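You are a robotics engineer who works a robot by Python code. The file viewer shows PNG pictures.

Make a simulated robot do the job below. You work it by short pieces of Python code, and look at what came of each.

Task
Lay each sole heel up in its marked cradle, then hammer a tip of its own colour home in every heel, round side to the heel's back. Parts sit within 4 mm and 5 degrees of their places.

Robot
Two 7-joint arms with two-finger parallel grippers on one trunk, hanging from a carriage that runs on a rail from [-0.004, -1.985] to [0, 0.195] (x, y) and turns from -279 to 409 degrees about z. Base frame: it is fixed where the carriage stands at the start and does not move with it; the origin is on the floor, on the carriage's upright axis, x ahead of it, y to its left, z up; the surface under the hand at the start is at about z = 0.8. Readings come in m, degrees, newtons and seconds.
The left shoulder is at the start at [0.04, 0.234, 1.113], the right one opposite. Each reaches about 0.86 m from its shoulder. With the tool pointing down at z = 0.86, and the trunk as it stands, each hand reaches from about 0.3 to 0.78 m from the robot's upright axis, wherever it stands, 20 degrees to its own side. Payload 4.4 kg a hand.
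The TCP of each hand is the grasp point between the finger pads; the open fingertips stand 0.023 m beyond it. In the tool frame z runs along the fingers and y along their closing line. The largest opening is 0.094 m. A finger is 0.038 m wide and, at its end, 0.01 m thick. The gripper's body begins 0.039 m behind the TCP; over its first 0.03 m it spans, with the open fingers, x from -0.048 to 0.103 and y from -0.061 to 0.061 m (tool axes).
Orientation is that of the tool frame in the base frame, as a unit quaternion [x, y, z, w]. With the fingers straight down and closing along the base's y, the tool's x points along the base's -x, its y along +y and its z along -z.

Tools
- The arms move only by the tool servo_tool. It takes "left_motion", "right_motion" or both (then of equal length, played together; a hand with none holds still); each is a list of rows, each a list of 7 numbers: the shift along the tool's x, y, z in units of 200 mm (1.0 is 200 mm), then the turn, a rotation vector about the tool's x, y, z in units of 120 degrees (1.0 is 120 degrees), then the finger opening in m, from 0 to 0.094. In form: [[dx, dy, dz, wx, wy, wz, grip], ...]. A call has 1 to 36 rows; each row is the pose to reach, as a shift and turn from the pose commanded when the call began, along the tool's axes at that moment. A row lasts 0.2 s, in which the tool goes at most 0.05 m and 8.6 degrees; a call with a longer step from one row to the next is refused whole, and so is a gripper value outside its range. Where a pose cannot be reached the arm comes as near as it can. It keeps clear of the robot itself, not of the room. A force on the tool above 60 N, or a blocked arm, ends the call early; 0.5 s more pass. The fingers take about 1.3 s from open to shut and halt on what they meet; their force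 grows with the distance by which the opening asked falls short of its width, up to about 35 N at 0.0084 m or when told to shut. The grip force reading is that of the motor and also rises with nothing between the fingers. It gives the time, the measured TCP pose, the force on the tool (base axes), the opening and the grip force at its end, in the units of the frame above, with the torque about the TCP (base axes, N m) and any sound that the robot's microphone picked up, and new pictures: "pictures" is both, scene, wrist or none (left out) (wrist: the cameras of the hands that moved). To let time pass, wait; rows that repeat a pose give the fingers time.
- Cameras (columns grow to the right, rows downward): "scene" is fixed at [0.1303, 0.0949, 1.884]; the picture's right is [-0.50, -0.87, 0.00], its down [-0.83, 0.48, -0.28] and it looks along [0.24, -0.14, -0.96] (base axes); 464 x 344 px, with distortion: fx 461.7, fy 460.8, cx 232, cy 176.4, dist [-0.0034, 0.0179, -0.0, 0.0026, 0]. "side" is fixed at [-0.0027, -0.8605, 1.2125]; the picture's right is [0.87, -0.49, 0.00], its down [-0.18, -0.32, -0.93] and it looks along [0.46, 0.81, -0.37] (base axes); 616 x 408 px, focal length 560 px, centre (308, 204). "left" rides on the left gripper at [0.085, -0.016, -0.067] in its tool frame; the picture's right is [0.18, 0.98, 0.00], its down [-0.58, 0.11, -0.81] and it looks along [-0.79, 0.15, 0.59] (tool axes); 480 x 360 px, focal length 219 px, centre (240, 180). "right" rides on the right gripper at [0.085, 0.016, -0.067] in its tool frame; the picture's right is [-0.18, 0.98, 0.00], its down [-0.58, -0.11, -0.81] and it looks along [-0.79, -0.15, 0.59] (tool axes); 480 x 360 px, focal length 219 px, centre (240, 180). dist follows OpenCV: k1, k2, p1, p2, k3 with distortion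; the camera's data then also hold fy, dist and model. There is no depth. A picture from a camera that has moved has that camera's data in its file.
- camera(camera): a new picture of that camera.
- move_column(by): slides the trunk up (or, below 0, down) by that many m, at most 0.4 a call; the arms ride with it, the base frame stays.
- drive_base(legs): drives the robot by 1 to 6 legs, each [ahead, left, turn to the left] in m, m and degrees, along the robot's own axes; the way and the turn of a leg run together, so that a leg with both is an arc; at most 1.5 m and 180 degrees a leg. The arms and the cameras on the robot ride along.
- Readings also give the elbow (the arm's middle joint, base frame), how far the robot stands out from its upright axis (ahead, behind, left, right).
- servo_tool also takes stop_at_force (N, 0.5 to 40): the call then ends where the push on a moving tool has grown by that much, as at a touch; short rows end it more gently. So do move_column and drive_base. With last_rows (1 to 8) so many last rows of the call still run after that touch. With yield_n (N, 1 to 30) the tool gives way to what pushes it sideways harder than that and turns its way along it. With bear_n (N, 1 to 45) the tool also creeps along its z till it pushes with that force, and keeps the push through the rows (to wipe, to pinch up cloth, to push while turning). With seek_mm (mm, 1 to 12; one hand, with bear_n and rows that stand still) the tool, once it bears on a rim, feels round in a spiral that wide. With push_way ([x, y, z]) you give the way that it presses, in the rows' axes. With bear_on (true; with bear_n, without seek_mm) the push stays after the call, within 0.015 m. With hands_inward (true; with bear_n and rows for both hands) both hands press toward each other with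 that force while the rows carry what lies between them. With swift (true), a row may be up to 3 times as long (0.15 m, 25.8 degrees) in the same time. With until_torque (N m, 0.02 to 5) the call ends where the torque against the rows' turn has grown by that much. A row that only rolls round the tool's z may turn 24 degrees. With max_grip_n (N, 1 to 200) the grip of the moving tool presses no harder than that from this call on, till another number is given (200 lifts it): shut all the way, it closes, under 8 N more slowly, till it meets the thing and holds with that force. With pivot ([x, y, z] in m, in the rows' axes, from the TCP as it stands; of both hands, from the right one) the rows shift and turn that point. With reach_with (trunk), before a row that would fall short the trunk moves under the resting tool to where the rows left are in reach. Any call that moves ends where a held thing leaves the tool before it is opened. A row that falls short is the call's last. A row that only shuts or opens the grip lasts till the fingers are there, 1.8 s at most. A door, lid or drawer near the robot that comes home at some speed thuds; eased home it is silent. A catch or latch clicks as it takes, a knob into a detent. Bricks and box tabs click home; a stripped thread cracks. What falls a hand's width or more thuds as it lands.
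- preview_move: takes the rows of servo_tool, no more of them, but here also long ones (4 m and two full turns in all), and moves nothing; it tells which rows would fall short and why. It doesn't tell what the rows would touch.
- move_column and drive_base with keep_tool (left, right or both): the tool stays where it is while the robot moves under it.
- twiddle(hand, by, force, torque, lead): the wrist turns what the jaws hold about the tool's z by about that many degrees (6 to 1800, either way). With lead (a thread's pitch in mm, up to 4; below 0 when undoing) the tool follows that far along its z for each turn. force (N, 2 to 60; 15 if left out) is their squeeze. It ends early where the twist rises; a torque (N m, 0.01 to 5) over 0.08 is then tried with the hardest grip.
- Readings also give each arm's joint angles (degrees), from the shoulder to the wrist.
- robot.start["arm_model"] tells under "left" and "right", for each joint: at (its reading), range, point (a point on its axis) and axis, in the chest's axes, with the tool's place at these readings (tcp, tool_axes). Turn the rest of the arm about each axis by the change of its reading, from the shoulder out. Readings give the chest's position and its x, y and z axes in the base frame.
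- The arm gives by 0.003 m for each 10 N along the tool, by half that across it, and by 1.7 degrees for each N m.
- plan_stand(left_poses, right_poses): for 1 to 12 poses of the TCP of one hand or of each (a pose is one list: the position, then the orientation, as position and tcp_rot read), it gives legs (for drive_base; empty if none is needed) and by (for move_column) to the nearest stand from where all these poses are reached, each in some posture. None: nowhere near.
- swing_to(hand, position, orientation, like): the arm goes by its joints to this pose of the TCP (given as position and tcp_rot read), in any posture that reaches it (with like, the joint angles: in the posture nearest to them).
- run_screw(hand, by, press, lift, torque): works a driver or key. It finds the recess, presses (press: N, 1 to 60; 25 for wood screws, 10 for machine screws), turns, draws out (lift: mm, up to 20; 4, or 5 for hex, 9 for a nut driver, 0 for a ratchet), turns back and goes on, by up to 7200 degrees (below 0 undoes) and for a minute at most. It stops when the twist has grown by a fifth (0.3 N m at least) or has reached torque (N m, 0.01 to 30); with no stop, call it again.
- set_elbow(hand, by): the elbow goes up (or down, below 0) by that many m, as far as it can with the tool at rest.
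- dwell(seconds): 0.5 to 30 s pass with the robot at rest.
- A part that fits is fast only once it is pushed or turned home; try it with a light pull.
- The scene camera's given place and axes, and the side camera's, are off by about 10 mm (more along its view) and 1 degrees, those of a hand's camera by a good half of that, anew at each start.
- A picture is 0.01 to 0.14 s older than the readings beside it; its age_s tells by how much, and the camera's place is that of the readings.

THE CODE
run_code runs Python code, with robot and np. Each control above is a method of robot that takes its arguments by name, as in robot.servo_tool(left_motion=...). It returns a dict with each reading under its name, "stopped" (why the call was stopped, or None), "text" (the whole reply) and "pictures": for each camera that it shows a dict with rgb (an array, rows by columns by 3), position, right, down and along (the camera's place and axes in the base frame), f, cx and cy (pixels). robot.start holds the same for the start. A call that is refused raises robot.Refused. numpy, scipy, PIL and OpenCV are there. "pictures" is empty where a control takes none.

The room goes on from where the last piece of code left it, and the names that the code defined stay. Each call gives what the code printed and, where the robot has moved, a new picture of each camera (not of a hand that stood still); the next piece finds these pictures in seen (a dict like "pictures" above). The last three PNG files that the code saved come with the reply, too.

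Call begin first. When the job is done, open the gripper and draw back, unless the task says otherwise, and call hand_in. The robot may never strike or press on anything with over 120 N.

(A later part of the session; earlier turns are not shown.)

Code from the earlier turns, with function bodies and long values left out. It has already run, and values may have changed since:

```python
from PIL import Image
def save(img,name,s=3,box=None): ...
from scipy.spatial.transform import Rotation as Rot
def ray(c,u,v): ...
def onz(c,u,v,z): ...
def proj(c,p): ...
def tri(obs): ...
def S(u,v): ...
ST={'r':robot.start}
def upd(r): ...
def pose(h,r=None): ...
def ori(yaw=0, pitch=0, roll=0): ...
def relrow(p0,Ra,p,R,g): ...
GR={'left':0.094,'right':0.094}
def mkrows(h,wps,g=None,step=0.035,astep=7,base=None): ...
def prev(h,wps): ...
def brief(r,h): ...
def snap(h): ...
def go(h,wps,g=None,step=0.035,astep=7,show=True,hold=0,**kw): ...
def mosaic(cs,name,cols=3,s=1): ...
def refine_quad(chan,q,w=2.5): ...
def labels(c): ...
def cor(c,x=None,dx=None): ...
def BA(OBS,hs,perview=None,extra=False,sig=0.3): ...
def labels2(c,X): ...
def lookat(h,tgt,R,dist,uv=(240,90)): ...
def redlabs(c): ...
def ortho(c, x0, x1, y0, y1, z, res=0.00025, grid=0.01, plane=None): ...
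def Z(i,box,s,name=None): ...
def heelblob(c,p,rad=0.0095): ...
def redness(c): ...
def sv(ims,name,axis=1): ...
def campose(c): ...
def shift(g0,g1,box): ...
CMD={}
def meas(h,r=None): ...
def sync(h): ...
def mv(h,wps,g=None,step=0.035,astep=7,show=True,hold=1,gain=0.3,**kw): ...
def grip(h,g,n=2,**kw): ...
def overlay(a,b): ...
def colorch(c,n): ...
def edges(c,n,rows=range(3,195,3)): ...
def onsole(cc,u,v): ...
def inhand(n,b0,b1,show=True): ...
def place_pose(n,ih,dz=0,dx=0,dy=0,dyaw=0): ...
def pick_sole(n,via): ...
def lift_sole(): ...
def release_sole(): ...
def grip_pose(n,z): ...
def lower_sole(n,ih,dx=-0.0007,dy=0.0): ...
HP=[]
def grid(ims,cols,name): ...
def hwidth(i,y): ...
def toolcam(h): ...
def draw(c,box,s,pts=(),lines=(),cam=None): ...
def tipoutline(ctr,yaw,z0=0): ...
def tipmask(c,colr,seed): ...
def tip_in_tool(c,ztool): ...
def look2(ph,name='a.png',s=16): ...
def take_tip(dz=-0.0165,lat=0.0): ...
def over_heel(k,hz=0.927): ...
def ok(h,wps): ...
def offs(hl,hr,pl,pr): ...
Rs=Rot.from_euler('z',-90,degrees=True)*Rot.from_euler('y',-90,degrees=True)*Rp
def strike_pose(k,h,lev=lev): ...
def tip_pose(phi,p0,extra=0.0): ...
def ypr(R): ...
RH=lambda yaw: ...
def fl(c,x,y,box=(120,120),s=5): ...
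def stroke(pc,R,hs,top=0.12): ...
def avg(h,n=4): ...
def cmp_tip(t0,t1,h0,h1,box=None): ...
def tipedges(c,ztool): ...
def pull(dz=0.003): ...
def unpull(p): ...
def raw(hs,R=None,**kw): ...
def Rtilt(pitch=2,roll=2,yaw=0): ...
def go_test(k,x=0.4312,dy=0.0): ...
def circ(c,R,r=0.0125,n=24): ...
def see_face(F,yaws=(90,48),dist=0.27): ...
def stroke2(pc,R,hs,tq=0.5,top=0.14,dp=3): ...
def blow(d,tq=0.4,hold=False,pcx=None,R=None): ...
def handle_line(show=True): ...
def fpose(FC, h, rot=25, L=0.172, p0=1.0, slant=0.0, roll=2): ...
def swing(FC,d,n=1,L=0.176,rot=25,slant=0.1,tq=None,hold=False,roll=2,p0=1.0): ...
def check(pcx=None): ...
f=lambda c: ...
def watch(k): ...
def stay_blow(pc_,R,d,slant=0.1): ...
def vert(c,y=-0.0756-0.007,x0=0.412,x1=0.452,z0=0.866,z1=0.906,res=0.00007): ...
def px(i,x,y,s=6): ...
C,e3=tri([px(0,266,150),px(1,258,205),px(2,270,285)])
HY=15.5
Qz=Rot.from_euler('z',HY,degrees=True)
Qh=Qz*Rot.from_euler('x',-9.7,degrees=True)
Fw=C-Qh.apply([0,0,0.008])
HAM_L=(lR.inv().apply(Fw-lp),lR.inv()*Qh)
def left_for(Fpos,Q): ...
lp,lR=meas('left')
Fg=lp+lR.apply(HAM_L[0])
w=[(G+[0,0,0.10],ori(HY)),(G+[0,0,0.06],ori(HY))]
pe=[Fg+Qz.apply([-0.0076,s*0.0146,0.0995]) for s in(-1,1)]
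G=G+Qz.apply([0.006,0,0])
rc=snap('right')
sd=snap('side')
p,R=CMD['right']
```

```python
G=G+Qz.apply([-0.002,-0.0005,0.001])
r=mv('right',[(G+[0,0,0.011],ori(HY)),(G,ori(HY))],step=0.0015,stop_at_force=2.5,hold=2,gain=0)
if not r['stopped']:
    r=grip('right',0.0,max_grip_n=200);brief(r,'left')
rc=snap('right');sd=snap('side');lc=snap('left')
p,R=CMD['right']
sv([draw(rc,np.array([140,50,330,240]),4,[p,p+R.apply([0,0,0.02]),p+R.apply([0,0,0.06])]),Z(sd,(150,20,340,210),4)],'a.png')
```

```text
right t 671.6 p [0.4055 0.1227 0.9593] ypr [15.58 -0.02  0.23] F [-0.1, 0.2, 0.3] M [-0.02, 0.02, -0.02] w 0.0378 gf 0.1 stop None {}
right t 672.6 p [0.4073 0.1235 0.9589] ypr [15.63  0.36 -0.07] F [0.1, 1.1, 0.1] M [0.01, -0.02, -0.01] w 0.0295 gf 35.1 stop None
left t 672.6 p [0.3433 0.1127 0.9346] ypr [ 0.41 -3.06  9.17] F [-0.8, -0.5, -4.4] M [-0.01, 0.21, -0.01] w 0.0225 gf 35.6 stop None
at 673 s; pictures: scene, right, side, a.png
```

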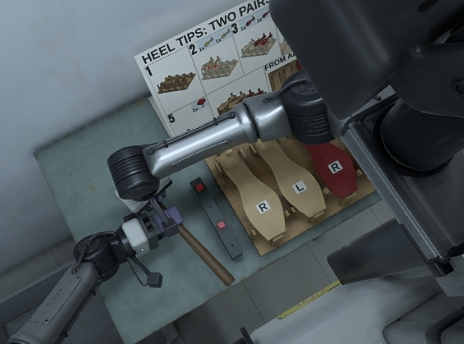

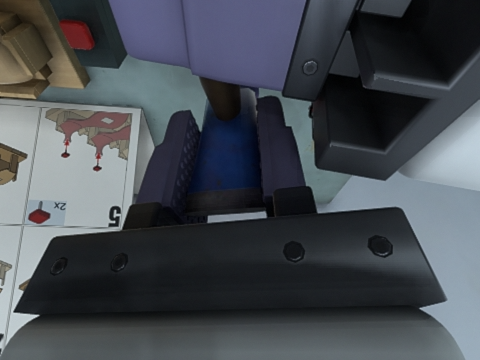

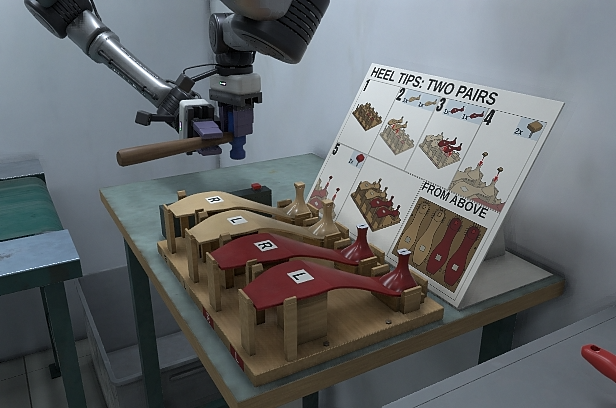

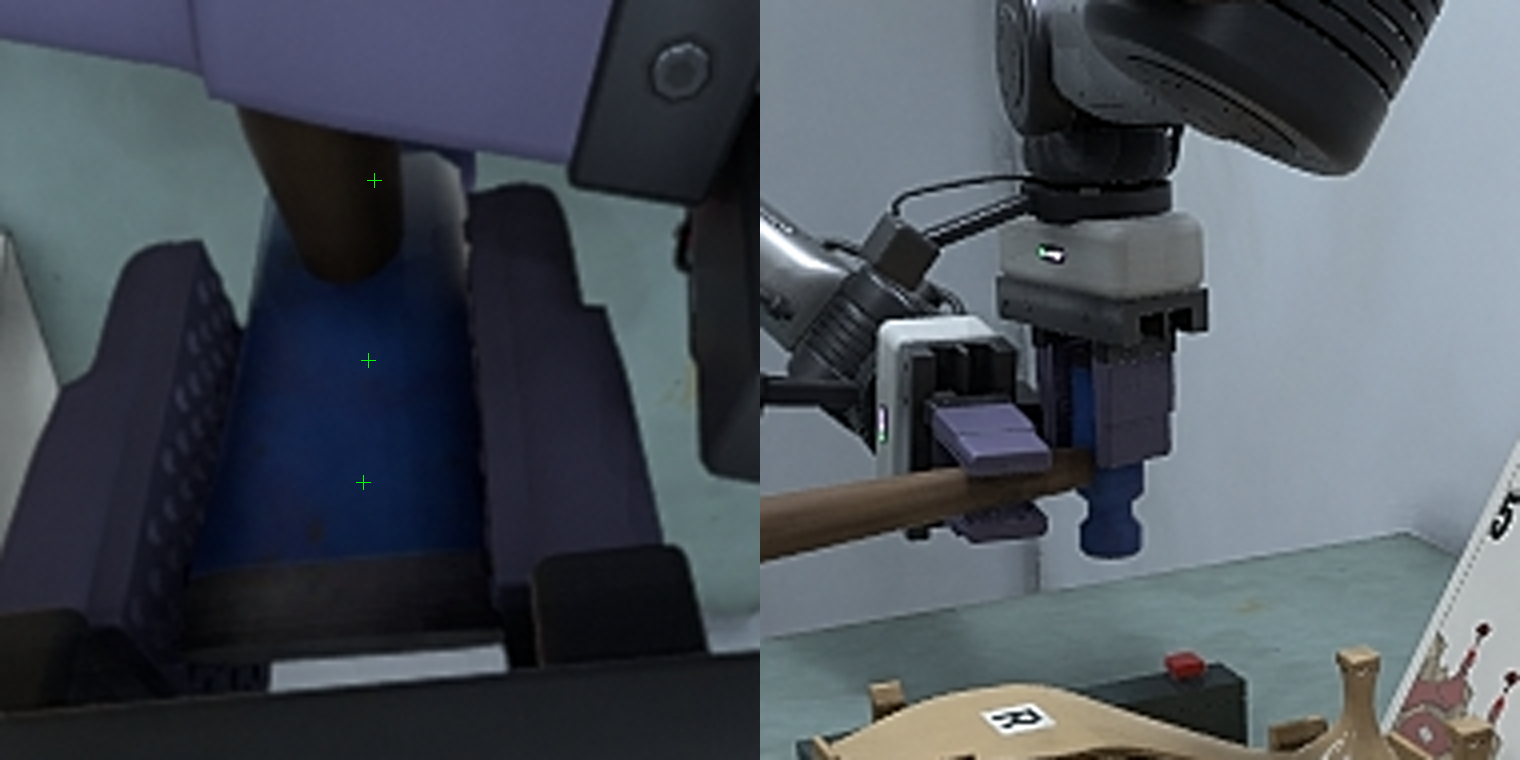

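```python
HAND0=(CMD['left'],CMD['right'])
s0=snap('side')
r=grip('left',0.030,n=4);brief(r,'right')
r=upd(robot.dwell(seconds=1.5));brief(r,'right');brief(r,'left')
s1=snap('side');save(overlay(s0['rgb'],s1['rgb']),'a.png',7,(100,70,290,190))
```

```text
left t 674.0 p [0.3436 0.113  0.9348] ypr [ 0.41 -3.06  9.17] F [0.7, 0.5, 0.0] M [-0.02, -0.01, 0.01] w 0.0293 gf 0.0 stop None
right t 674.0 p [0.4071 0.1229 0.957 ] ypr [15.52  0.26 -0.2 ] F [0.8, 0.8, 0.0] M [0.01, -0.08, 0.03] w 0.0295 gf 35.4 stop None
right t 675.5 p [0.4071 0.123  0.9571] ypr [15.52  0.26 -0.2 ] F [0.4, 0.3, -0.4] M [0.01, -0.11, 0.01] w 0.0295 gf 35.0 stop None
left t 675.5 p [0.3435 0.113  0.9347] ypr [ 0.41 -3.06  9.17] F [0.9, -0.1, -0.1] M [0.02, 0.02, 0.01] w 0.0293 gf 0.0 stop None
at 676 s; pictures: scene, left, side, a.png
```

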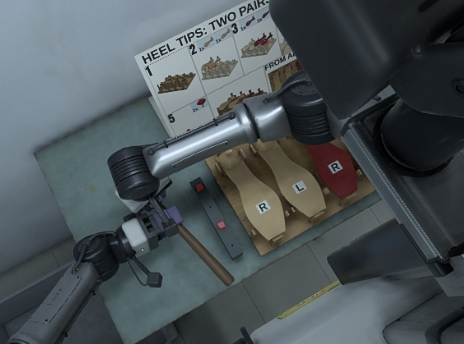

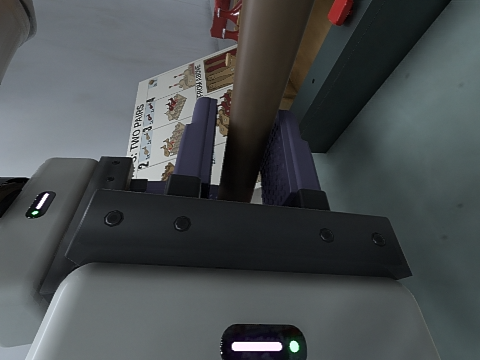

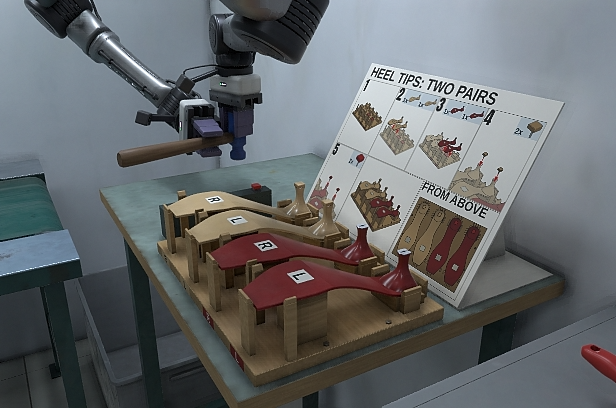

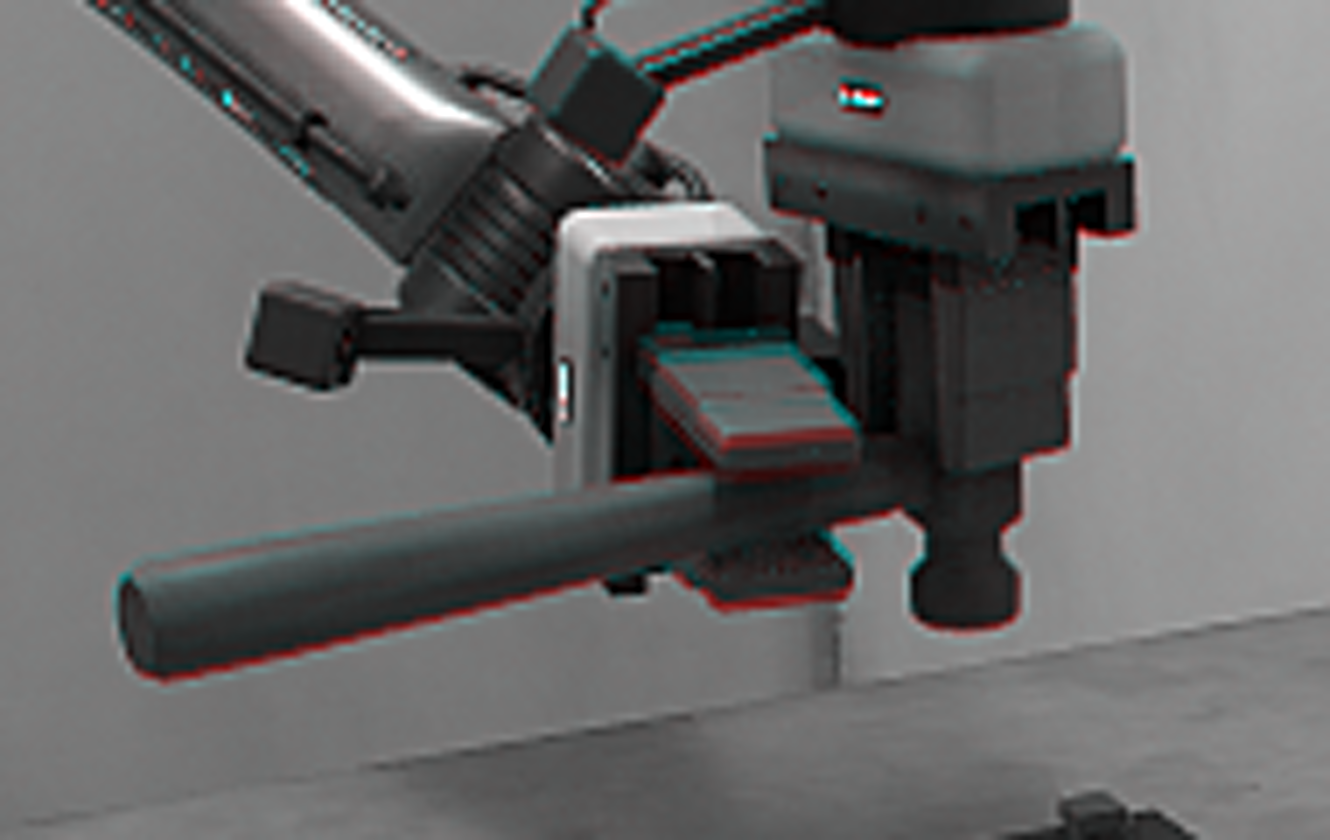

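```python
grip('left',0.040,n=3)
p,R=CMD['left']
r=mv('left',[(p+R.apply([0,0,-0.05]),R)],step=0.004,stop_at_force=4,hold=1,gain=0)
if not r['stopped']:
    p,R=CMD['left'];w=[(p+[-0.01,0.05,0.05],R)]
    if ok('left',w): r=mv('left',w,step=0.02)
brief(r,'right')
rc=snap('right');Z(rc,(0,0,480,360),2,'a.png')
```

```text
left t 676.7 p [0.3432 0.1129 0.9346] ypr [ 0.41 -3.06  9.17] F [-0.3, -0.1, 0.2] M [0.0, -0.02, -0.01] w 0.0396 gf 0.1 stop None
left t 679.9 p [0.344  0.1626 0.9419] ypr [ 0.55 -3.03  9.29] F [-0.3, 0.0, 0.6] M [-0.01, 0.01, -0.02] w 0.0396 gf 0.0 stop None {}
left t 681.3 p [0.3342 0.2132 0.9926] ypr [ 0.44 -2.99  9.26] F [0.4, 0.2, 0.0] M [0.0, 0.01, 0.0] w 0.0396 gf 0.2 stop None {}
right t 681.3 p [0.4072 0.1227 0.957 ] ypr [15.52  0.26 -0.2 ] F [-0.3, -1.0, -0.2] M [-0.01, -0.09, -0.06] w 0.0295 gf 35.3 stop None
at 681 s; pictures: scene, left, side, a.png
```

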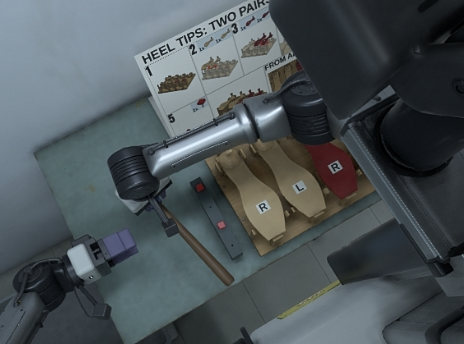

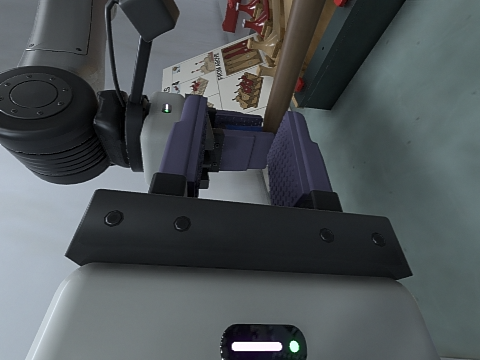

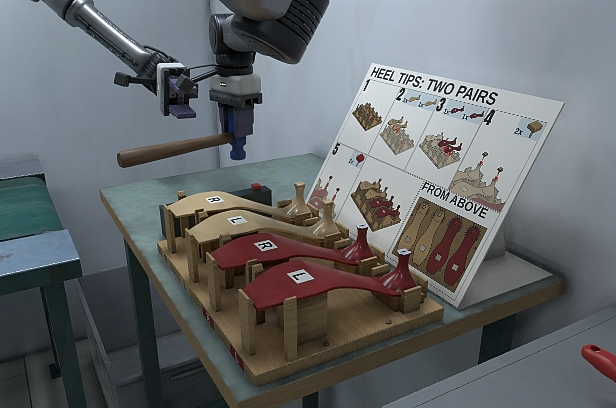

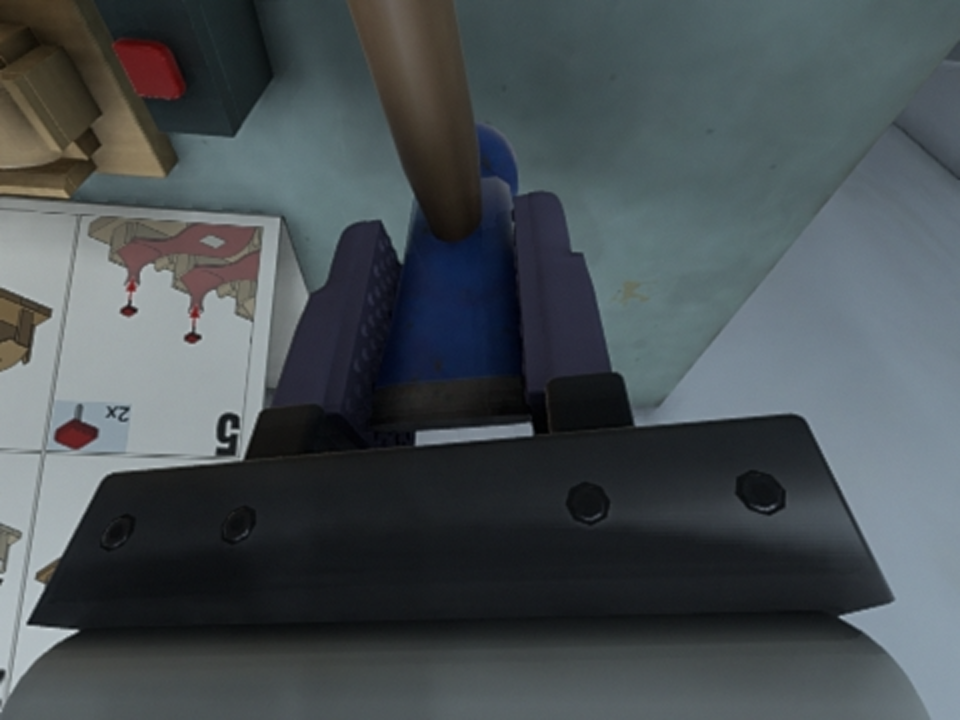

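```python
GR['right']=0.0
w=[([0.407,0.12,1.04],ori(HY)),([0.43,-0.0756,1.04],ori(0))]
if ok('right',w): mv('right',w,step=0.02,astep=4,hold=2)
def Rv(phi): return Rot.from_euler('x',phi,degrees=True)*Rs
print(ypr(Rv(90)))
v=lookat('left',HP[0]+[0,0,0.03],ori(-80,-22),0.24,(235,160));print(v[0])
w=[([0.36,0.19,1.02],Rv(45)),([0.38,0.16,1.02],ori(0)),([0.40,0.12,1.0],ori(-50,-12)),v]
if ok('left',w): mv('left',w,g=0.094,step=0.02,astep=6,hold=2)
```

```text
right t 685.0 p [ 0.4289 -0.0764  1.0394] ypr [ 0.03 -0.09 -0.32] F [-0.5, 0.0, -4.5] M [0.0, -0.1, 0.0] w 0.0295 gf 35.2 stop None {}
[-0. -0.  0.]
[0.3984 0.0415 0.9651]
left hand would fall short: row 2, 3, 4 (row 2: joint 3, 7 at its end (1 is at the shoulder); short by 0.036 m and 45.0 degrees; another posture of the arm reaches the last pose; with reach_with the robot looks for a place from which the rows are in reach)
at 685 s; pictures: scene, right, side
```

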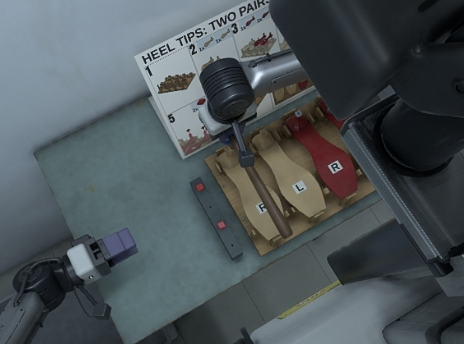

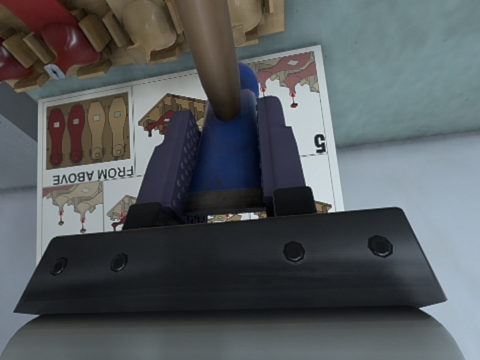

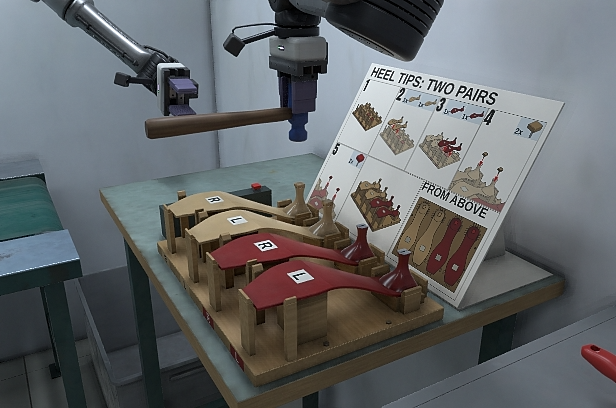

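```python
w=[([0.34,0.22,1.04],RH(15)),([0.33,0.25,1.05],RH(60)),([0.30,0.27,1.05],RH(90)),([0.32,0.25,1.05],ori(90)),([0.36,0.2,1.04],ori(0)),([0.40,0.12,1.0],ori(-50,-12)),v]
print(ypr(RH(90)),RH(90).as_matrix().round(2),ori(90).as_matrix().round(2))
if ok('left',w):
    mv('left',w[:4],g=0.094,step=0.03,astep=7.5,hold=1)
    if ok('left',w[4:]): mv('left',w[4:],step=0.025,astep=7,hold=2)
print(ST['r']['left_joint angles'])
```

```text
[90.  0.  0.] [[-0. -0.  1.]
 [-1.  0. -0.]
 [-0. -1. -0.]] [[-0. -1.  0.]
 [-1.  0.  0.]
 [-0.  0. -1.]]
left hand would fall short: row 4, 5, 6, 7 (row 4: joint 4, 5 at its end (1 is at the shoulder); short by 0.015 m and 54.0 degrees; another posture of the arm reaches the last pose; with reach_with the robot looks for a place from which the rows are in reach)
[30.2, 68.9, -77.5, 99.9, -13.3, 53.2, 142.1]
at 685 s; pictures: scene, side
```

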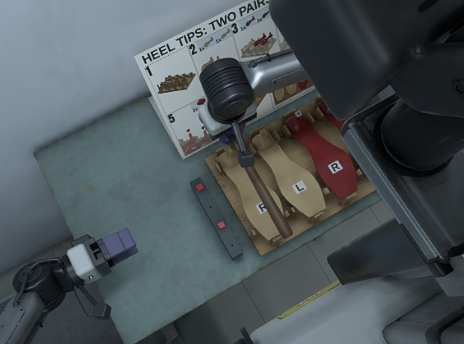

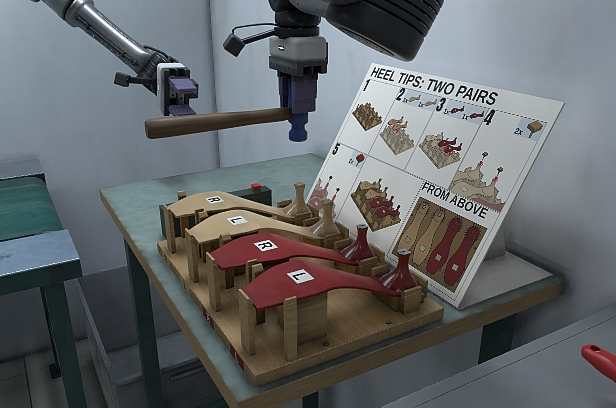

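```python
print([ (j['range']) for j in robot.start['arm_model']['left']['joints']] if 'joints' in robot.start['arm_model']['left'] else robot.start['arm_model']['left'])
w=[([0.36,0.25,1.14],Rs)]
if ok('left',w): mv('left',w,g=0.04,step=0.03)
try:
    r=upd(robot.swing_to(hand='left',position=[0.37,0.23,1.14],orientation=list(ori(0).as_quat()),like=[70,45,-80,110,75,-95,50]));brief(r,'left');print(r['left_joint angles'],r['left_elbow']);sync('left')
except robot.Refused as e: print(e)
```

```text
{'at': [100.28, 53.72, -70.8, 102.66, 103.01, -115.16, 52.92], 'range': [[-66.0, 170.0], [-23.0, 147.0], [-147.0, 147.0], [2.0, 144.0], [-164.0, 164.0], [-115.0, 115.0], [-172.0, 172.0]], 'point': [[0.04, 0.1614, 0.0], [0.04, 0.2343, 0.0], [0.1054, 0.3249, 0.0119], [0.2796, 0.5188, 0.0539], [0.359, 0.4644, 0.1046], [0.4799, 0.3046, 0.1986], [0.4799, 0.3046, 0.1436]], 'axis': [[0.0, -1.0, 0.0], [-0.1784, 0.0, 0.984], [-0.5822, -0.8061, -0.1056], [0.4293, -0.1946, -0.8819], [-0.5461, 0.7219, -0.4251], [-0.7976, -0.6032, 0.0002], [0.0003, 0.0, 1.0]], 'slides': [False, False, False, False, False, False, False], 'tcp': [0.4798, 0.3046, 0.0366], 'tool_axes': [[-1.0, -0.0004, 0.0003], [-0.0004, 1.0, 0.0], [-0.0003, 0.0, -1.0]]}
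left t 686.8 p [0.3601 0.2507 1.1401] ypr [-0.21 -0.45  0.06] F [0.4, -0.3, 0.0] M [0.02, 0.0, 0.02] w 0.0396 gf 0.0 stop None {}
left t 691.1 p [0.3688 0.2303 1.1393] ypr [-0.   -0.11 -0.11] F [-0.3, 0.3, -0.5] M [0.0, -0.01, 0.01] w 0.0396 gf 0.1 stop None
[63.8, 67.7, -73.3, 132.8, 77.5, -90.6, 63.5] [0.1969, 0.5083, 1.3058]
at 691 s; pictures: scene, left, side
```

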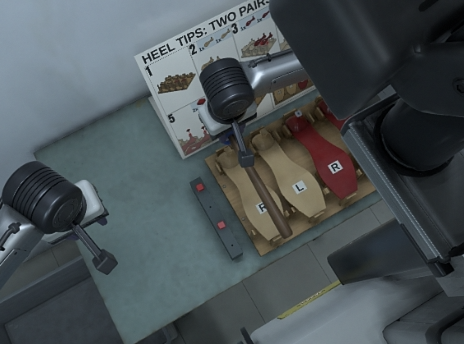

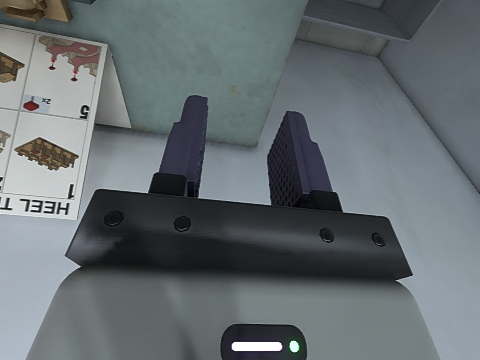

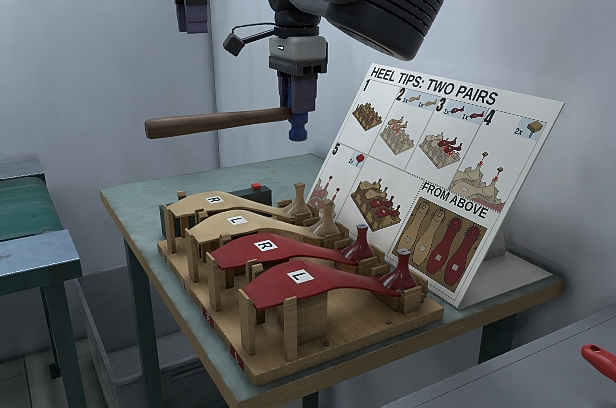

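```python
def lwatch(k,dist=0.27,zmin=0.0):
    v=lookat('left',HP[k]+[0,0,0.03],ori(-80,-22),dist,(235,165));print(v[0])
    p,R=CMD['left']
    w=[([0.40,v[0][1]+0.03,max(1.0,min(p[2],1.05))],ori(-50,-12)),v]
    if ok('left',w): mv('left',w,g=0.094,step=0.02,astep=6,hold=2)
lwatch(0)
w=[([0.4322,-0.0756,0.975],ori(0))]
mv('right',w,step=0.015,hold=3)
lc=snap('left');sd=snap('side');rc=snap('right')
def lview(c,k,s=8,hw=40):
    u,v=np.round(proj(cor(c),HP[k]+[0,0,0.02])).astype(int)
    return (255*(Z(c,(u-hw,v-hw,u+hw,v+hw),s)/255)**0.75).astype(np.uint8)[::-1,::-1]
def sview(c,k,s=8,hw=40):
    u,v=np.round(proj(cor(c),HP[k]+[0,0,0.02])).astype(int)
    return Z(c,(u-hw,v-hw,u+hw,v+hw),s)
sv([lview(lc,0),sview(sd,0),Z(rc,(190,20,270,100),8)],'a.png')
```

```text
[0.3891 0.0702 0.9694]
left t 694.5 p [0.3881 0.0708 0.9704] ypr [-80.   -21.6   -0.05] F [-0.9, 0.7, 0.5] M [0.0, 0.0, 0.0] w 0.0941 gf 0.1 stop None {}
right t 696.3 p [ 0.4326 -0.0746  0.9756] ypr [-0.05 -0.18 -0.28] F [-0.1, 0.7, -4.6] M [0.01, -0.08, 0.02] w 0.0295 gf 35.2 stop None {}
at 696 s; pictures: scene, right, left, side, a.png
```

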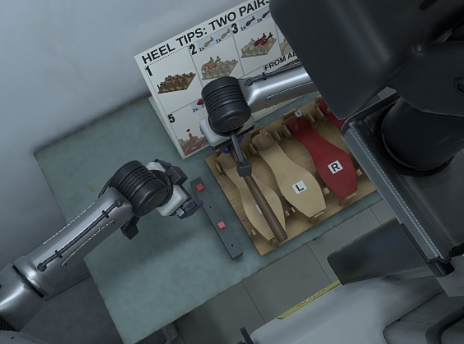

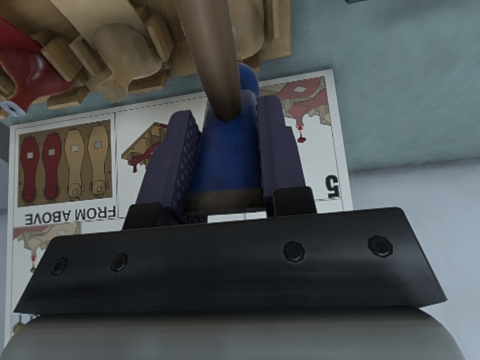

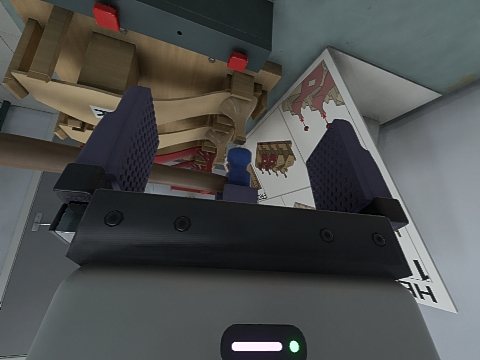

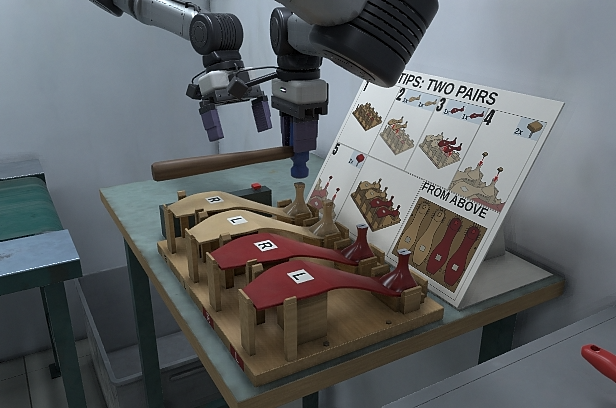

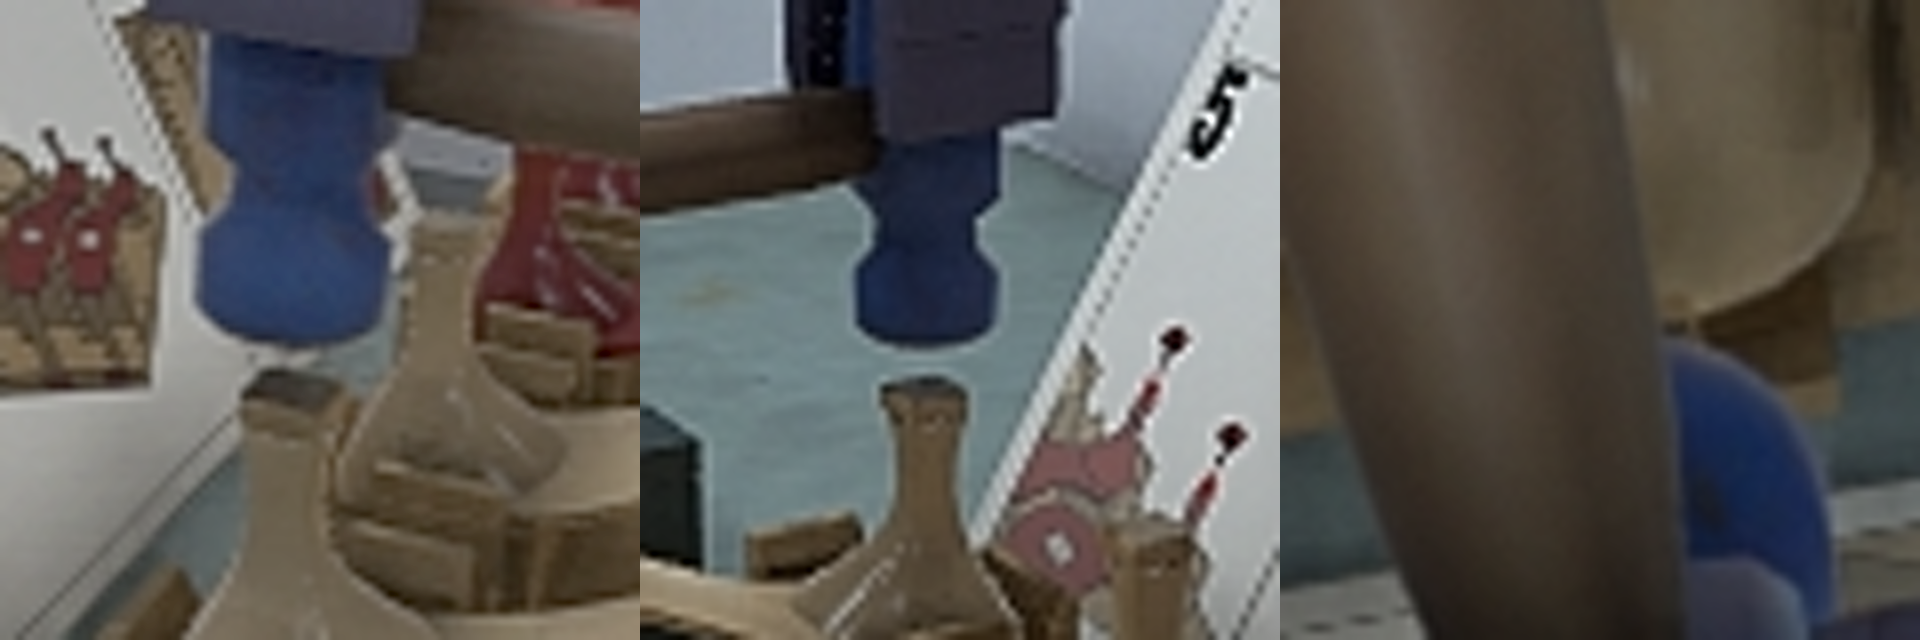

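```python
def touch(h='right',depth=0.02):
    p,R=CMD[h]
    r=mv(h,[(p+[0,0,-depth],R)],step=0.0008,stop_at_force=3,hold=1,gain=0)
    return CMD[h][0].copy() if r['stopped'] else None
zc=touch();print(zc)
def vblow(pc_,d,L,stay=True,R=ori(0),k=0,pics=True):
    a=pc_+[0,0,L-d];b=pc_+[0,0,-d]
    p,_=CMD['right']
    mv('right',[(a,R)],step=0.02,hold=2,show=False,gain=0)
    q0,Ra=CMD['right']
    seq=[b,b,b] if stay else [b,b,pc_+[0,0,0.03],pc_+[0,0,0.03]]
    r=upd(robot.servo_tool(right_motion=[relrow(q0,Ra,x,R,0.0) for x in seq],swift=True));brief(r,'right')
    ex=[l for l in r['text'].split('\n') if not l.startswith(('left','right','chest','time','trunk','robot x','stands'))]
    if ex: print(ex)
    if r['stopped']: sync('right')
    else: CMD['right']=(seq[-1],R)
    if pics:
        lc=snap('left');sd=snap('side');sv([lview(lc,k,6,50),sview(sd,k,6,50)],'a.png')
    if stay or r['stopped']: mv('right',[(pc_+[0,0,0.03],R)],step=0.02,hold=2,gain=0,show=False)
    return r
g0=snap('right')
if zc is not None:
    PC=zc+[0,0,0.0008];mv('right',[(PC+[0,0,0.01],ori(0))],gain=0,show=False)
    r=vblow(PC,0.010,0.06)
    g1=snap('right');Z({'rgb':overlay(g0['rgb'],g1['rgb'])},(130,0,330,230),4,'b.png')
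```

```text
right t 700.3 p [ 0.4322 -0.075   0.9645] ypr [-0.03 -0.12 -0.34] F [0.3, -0.3, -5.8] M [-0.01, -0.07, 0.01] w 0.0295 gf 34.6 stop stopped in row 17 (right hand): the force on the tool changed by as much as was asked; the commanded pose now lies on the row's line, as far along as the tool got {}
[ 0.4322 -0.075   0.9645]
right t 702.5 p [ 0.433  -0.0761  0.9615] ypr [-0.    0.46  0.46] F [-0.7, -1.1, 10.2] M [-0.04, 0.01, -0.01] w 0.0295 gf 35.3 stop None
at 704 s; pictures: scene, right, side, a.png, b.png
```

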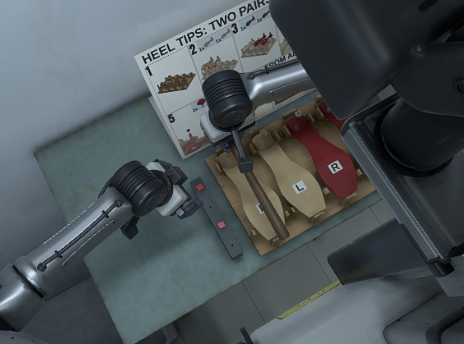

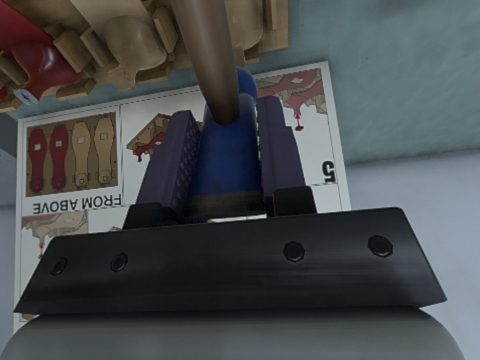

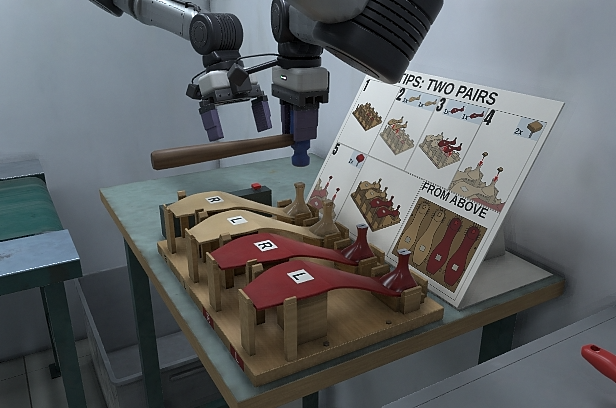

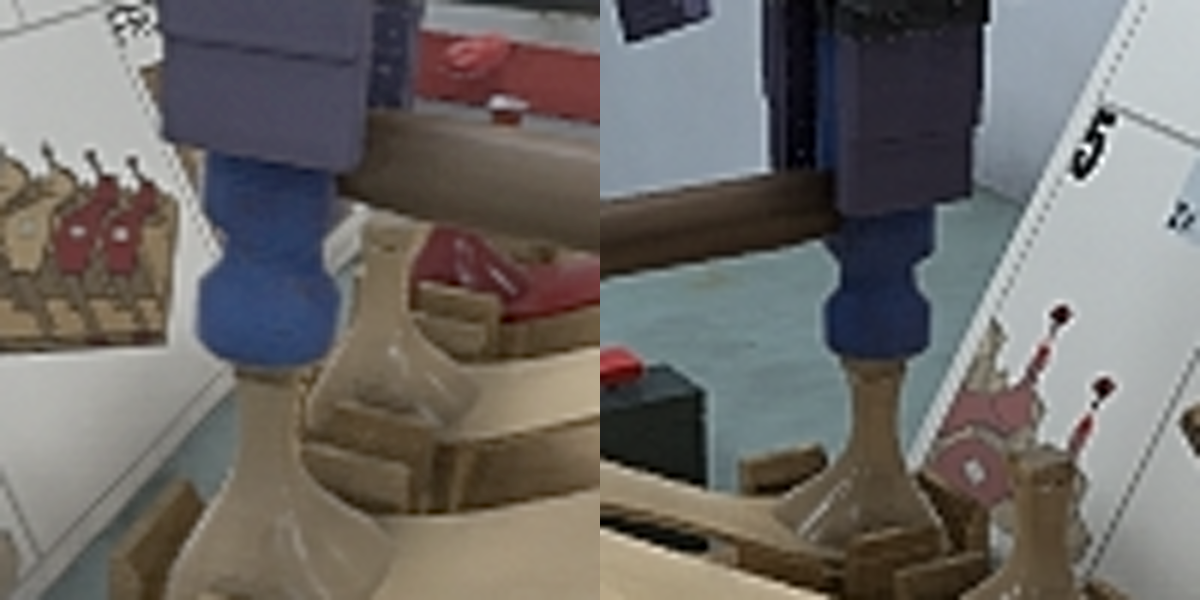

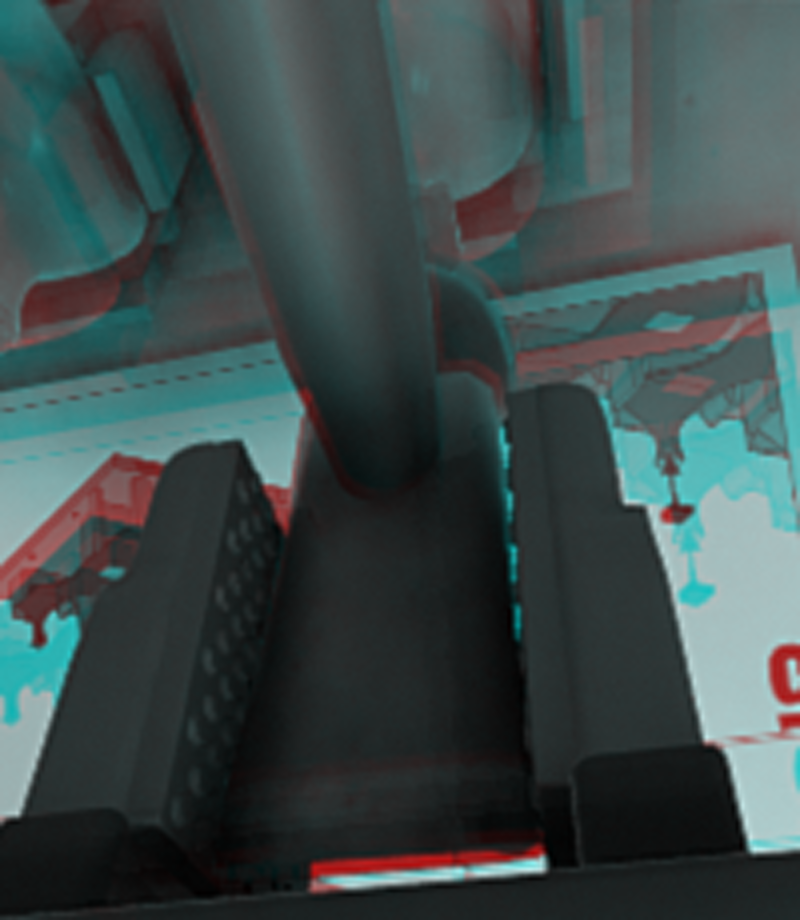

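```python
mv('right',[(PC+[0,0,0.002],ori(0))],step=0.01,hold=2,gain=0,show=False)
zc=touch();print(zc)
g0=snap('right')
if zc is not None:
    PC=np.array([0.4322,-0.0753,zc[2]+0.0005]);mv('right',[(PC+[0,0,0.01],ori(0))],gain=0,show=False)
    r=vblow(PC,0.015,0.05)
    g1=snap('right');Z({'rgb':overlay(g0['rgb'],g1['rgb'])},(130,0,330,230),4,'b.png')
```

```text
right t 707.0 p [ 0.4318 -0.0755  0.9622] ypr [0.   0.23 0.25] F [-0.1, 0.4, -2.8] M [-0.02, -0.03, 0.0] w 0.0295 gf 34.6 stop stopped in row 9 (right hand): the force on the tool changed by as much as was asked; the commanded pose now lies on the row's line, as far along as the tool got {}
[ 0.4318 -0.0755  0.9622]
right t 709.3 p [ 0.4369 -0.0733  0.9591] ypr [-0.    0.    0.23] F [-2.5, -1.1, 21.8] M [-0.08, 0.12, -0.02] w 0.0294 gf 35.3 stop None
at 711 s; pictures: scene, side, a.png, b.png
```

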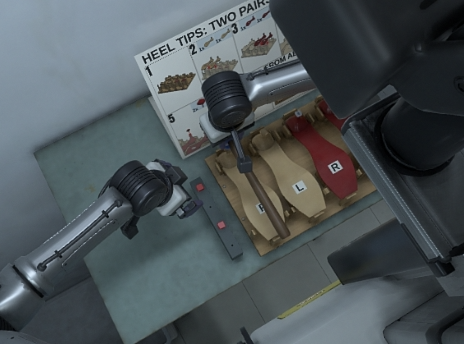

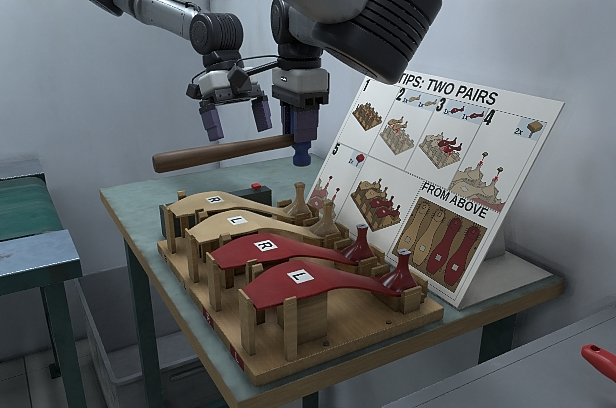

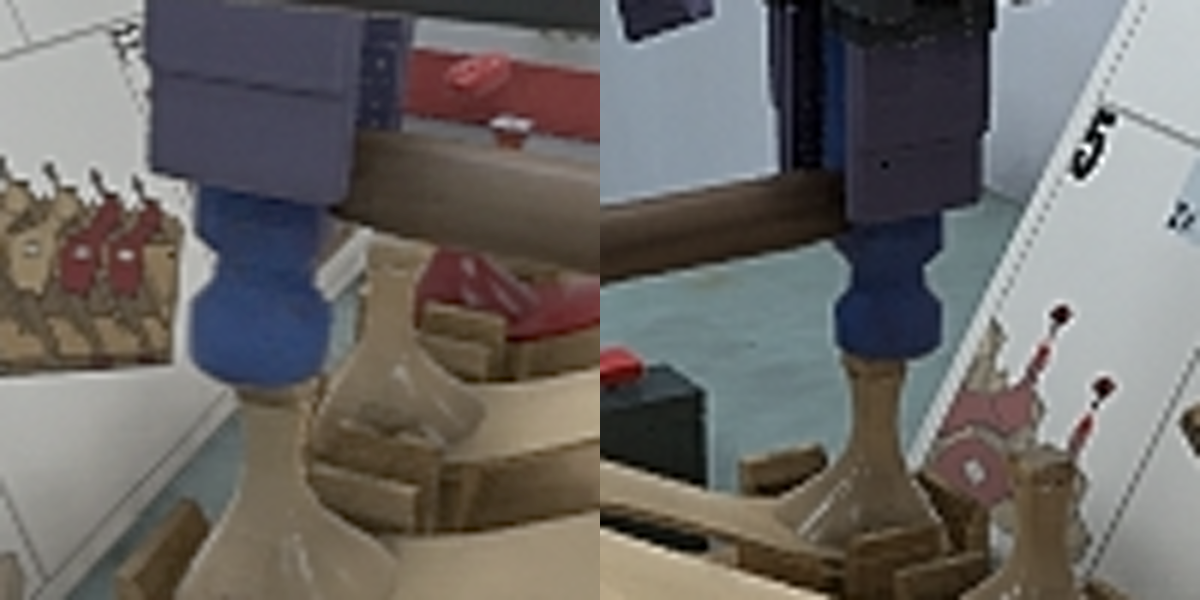

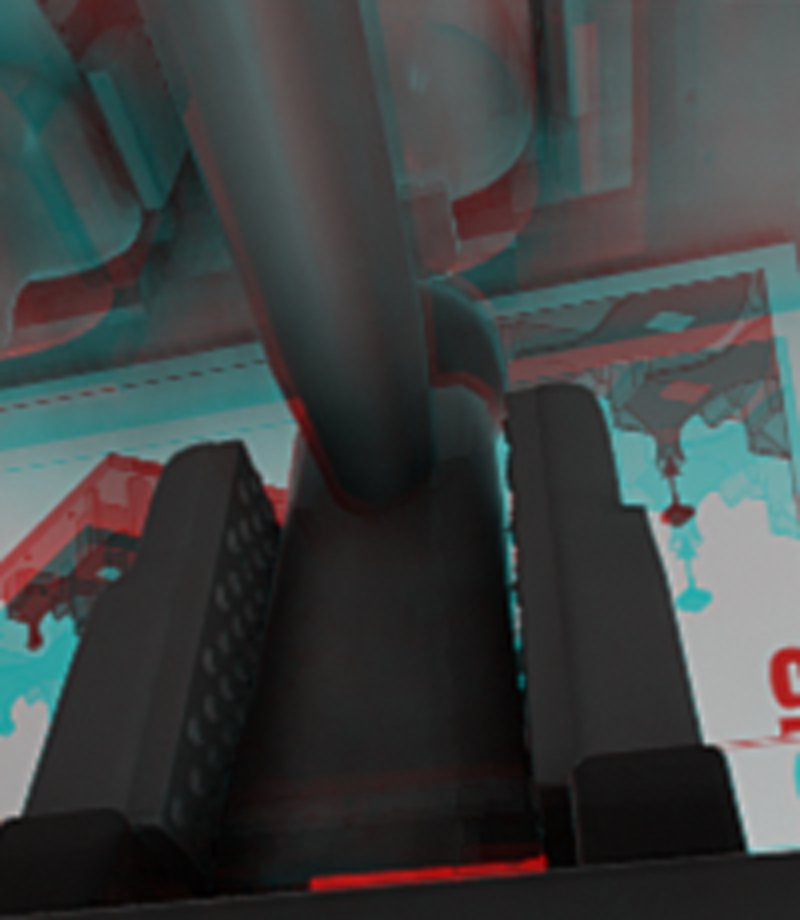

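```python
def rpark(k):
    p,R=CMD['right']
    w=[([p[0],p[1],1.04],R),([0.42,HP[k][1]-0.19,1.05],ori(0))]
    if ok('right',w): mv('right',w,step=0.025,hold=1)
def go_testL(k,x=0.4312,dy=0.0,z=0.9098):
    y=HP[k][1]+dy-0.0008
    w=[([0.41,y+0.10,0.98],ori(-50,-8)),([x,y,0.975],ori(0)),([x,y,0.93],ori(0))]
    if not ok('left',w): return
    mv('left',w,g=0.026,step=0.02,hold=3)
    r=mv('left',[([x,y,z],ori(0))],step=0.002,stop_at_force=3,hold=3,gain=0)
    c=snap('left');Image.fromarray(tipedges(c,0.0195)).save('a.png');return c
def pullL(dz=0.0035):
    a0=snap('left');grip('left',0.0,max_grip_n=10);a1=snap('left');s1=snap('side')
    p,R=CMD['left']
    r=mv('left',[(p+[0,0,dz],R)],step=0.0005,stop_at_force=3,hold=3,gain=0)
    a2=snap('left');s2=snap('side')
    grid([(255*(Z(x,(200,60,300,160),5)/255)**0.7).astype(np.uint8) for x in(a0,a1,a2)],3,'a.png')
    u,v=proj(cor(s1),p).astype(int);save(overlay(s1['rgb'],s2['rgb']),'b.png',8,(u-60,v-10,u+50,v+75))
    return p
def unpullL(p):
    R=CMD['left'][1]
    mv('left',[(p+[0,0,-0.0003],R)],step=0.0005,stop_at_force=3,hold=2,gain=0)
    grip('left',0.026);a=snap('left')
    p,R=CMD['left'];mv('left',[(p+[0,0,0.06],R)],step=0.008)
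    return a
rpark(0);c=go_testL(0)
```

```text
right t 713.3 p [ 0.4203 -0.2664  1.0485] ypr [-0.07 -0.04  0.08] F [0.3, -0.9, -5.2] M [-0.01, -0.08, 0.0] w 0.0294 gf 35.4 stop None {}
left t 717.1 p [ 0.4294 -0.0764  0.9298] ypr [ 0.17 -0.01  0.32] F [0.2, 0.1, -0.3] M [0.01, 0.01, 0.01] w 0.0262 gf 0.0 stop None {}
left t 720.1 p [ 0.4312 -0.0763  0.9091] ypr [0.05 0.03 0.31] F [-0.2, -0.1, -0.1] M [0.03, -0.04, -0.02] w 0.0262 gf 0.1 stop None {}
at 720 s; pictures: scene, right, left, side, a.png
```

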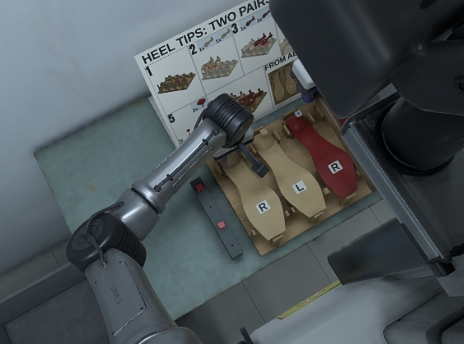

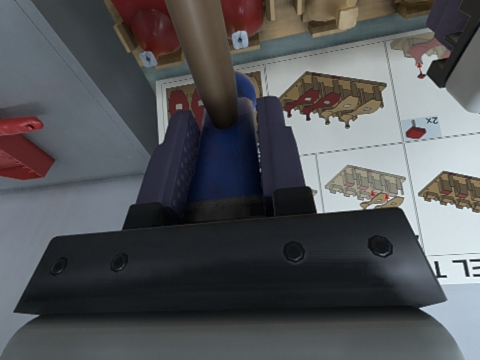

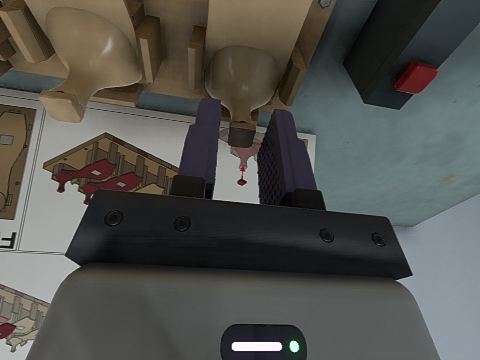

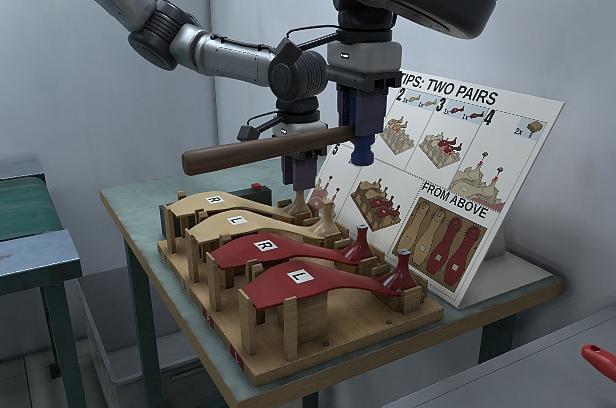

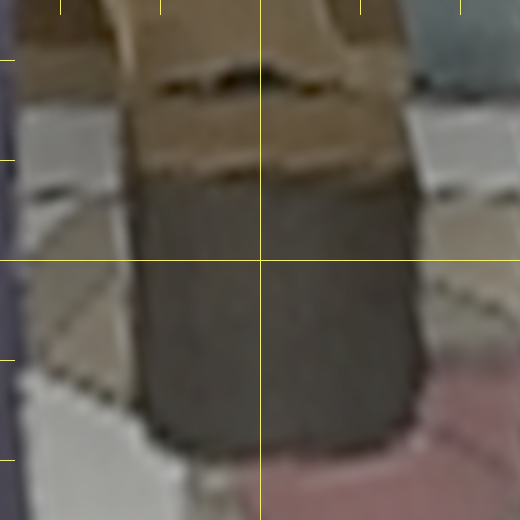

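```python
p,R=CMD['left'];mv('left',[(p+[0,0,0.0022],R)],hold=3,gain=0)
c=snap('left');Image.fromarray(tipedges(c,0.0195)).save('c.png')
pp=pullL()
```

```text
left t 721.0 p [ 0.4311 -0.076   0.9117] ypr [0.1  0.01 0.32] F [0.1, 0.2, -0.3] M [0.01, 0.01, 0.0] w 0.0262 gf 0.0 stop None {}
left t 722.6 p [ 0.4307 -0.0749  0.9109] ypr [ 0.11 -0.    0.46] F [0.1, -0.3, -0.5] M [-0.01, 0.0, -0.01] w 0.0142 gf 9.1 stop None
left t 724.8 p [ 0.4307 -0.076   0.9152] ypr [0.04 0.01 0.33] F [-0.1, -0.4, 0.4] M [-0.01, 0.0, 0.0] w 0.0142 gf 8.5 stop None {}
at 725 s; pictures: scene, left, side, c.png, a.png, b.png
```

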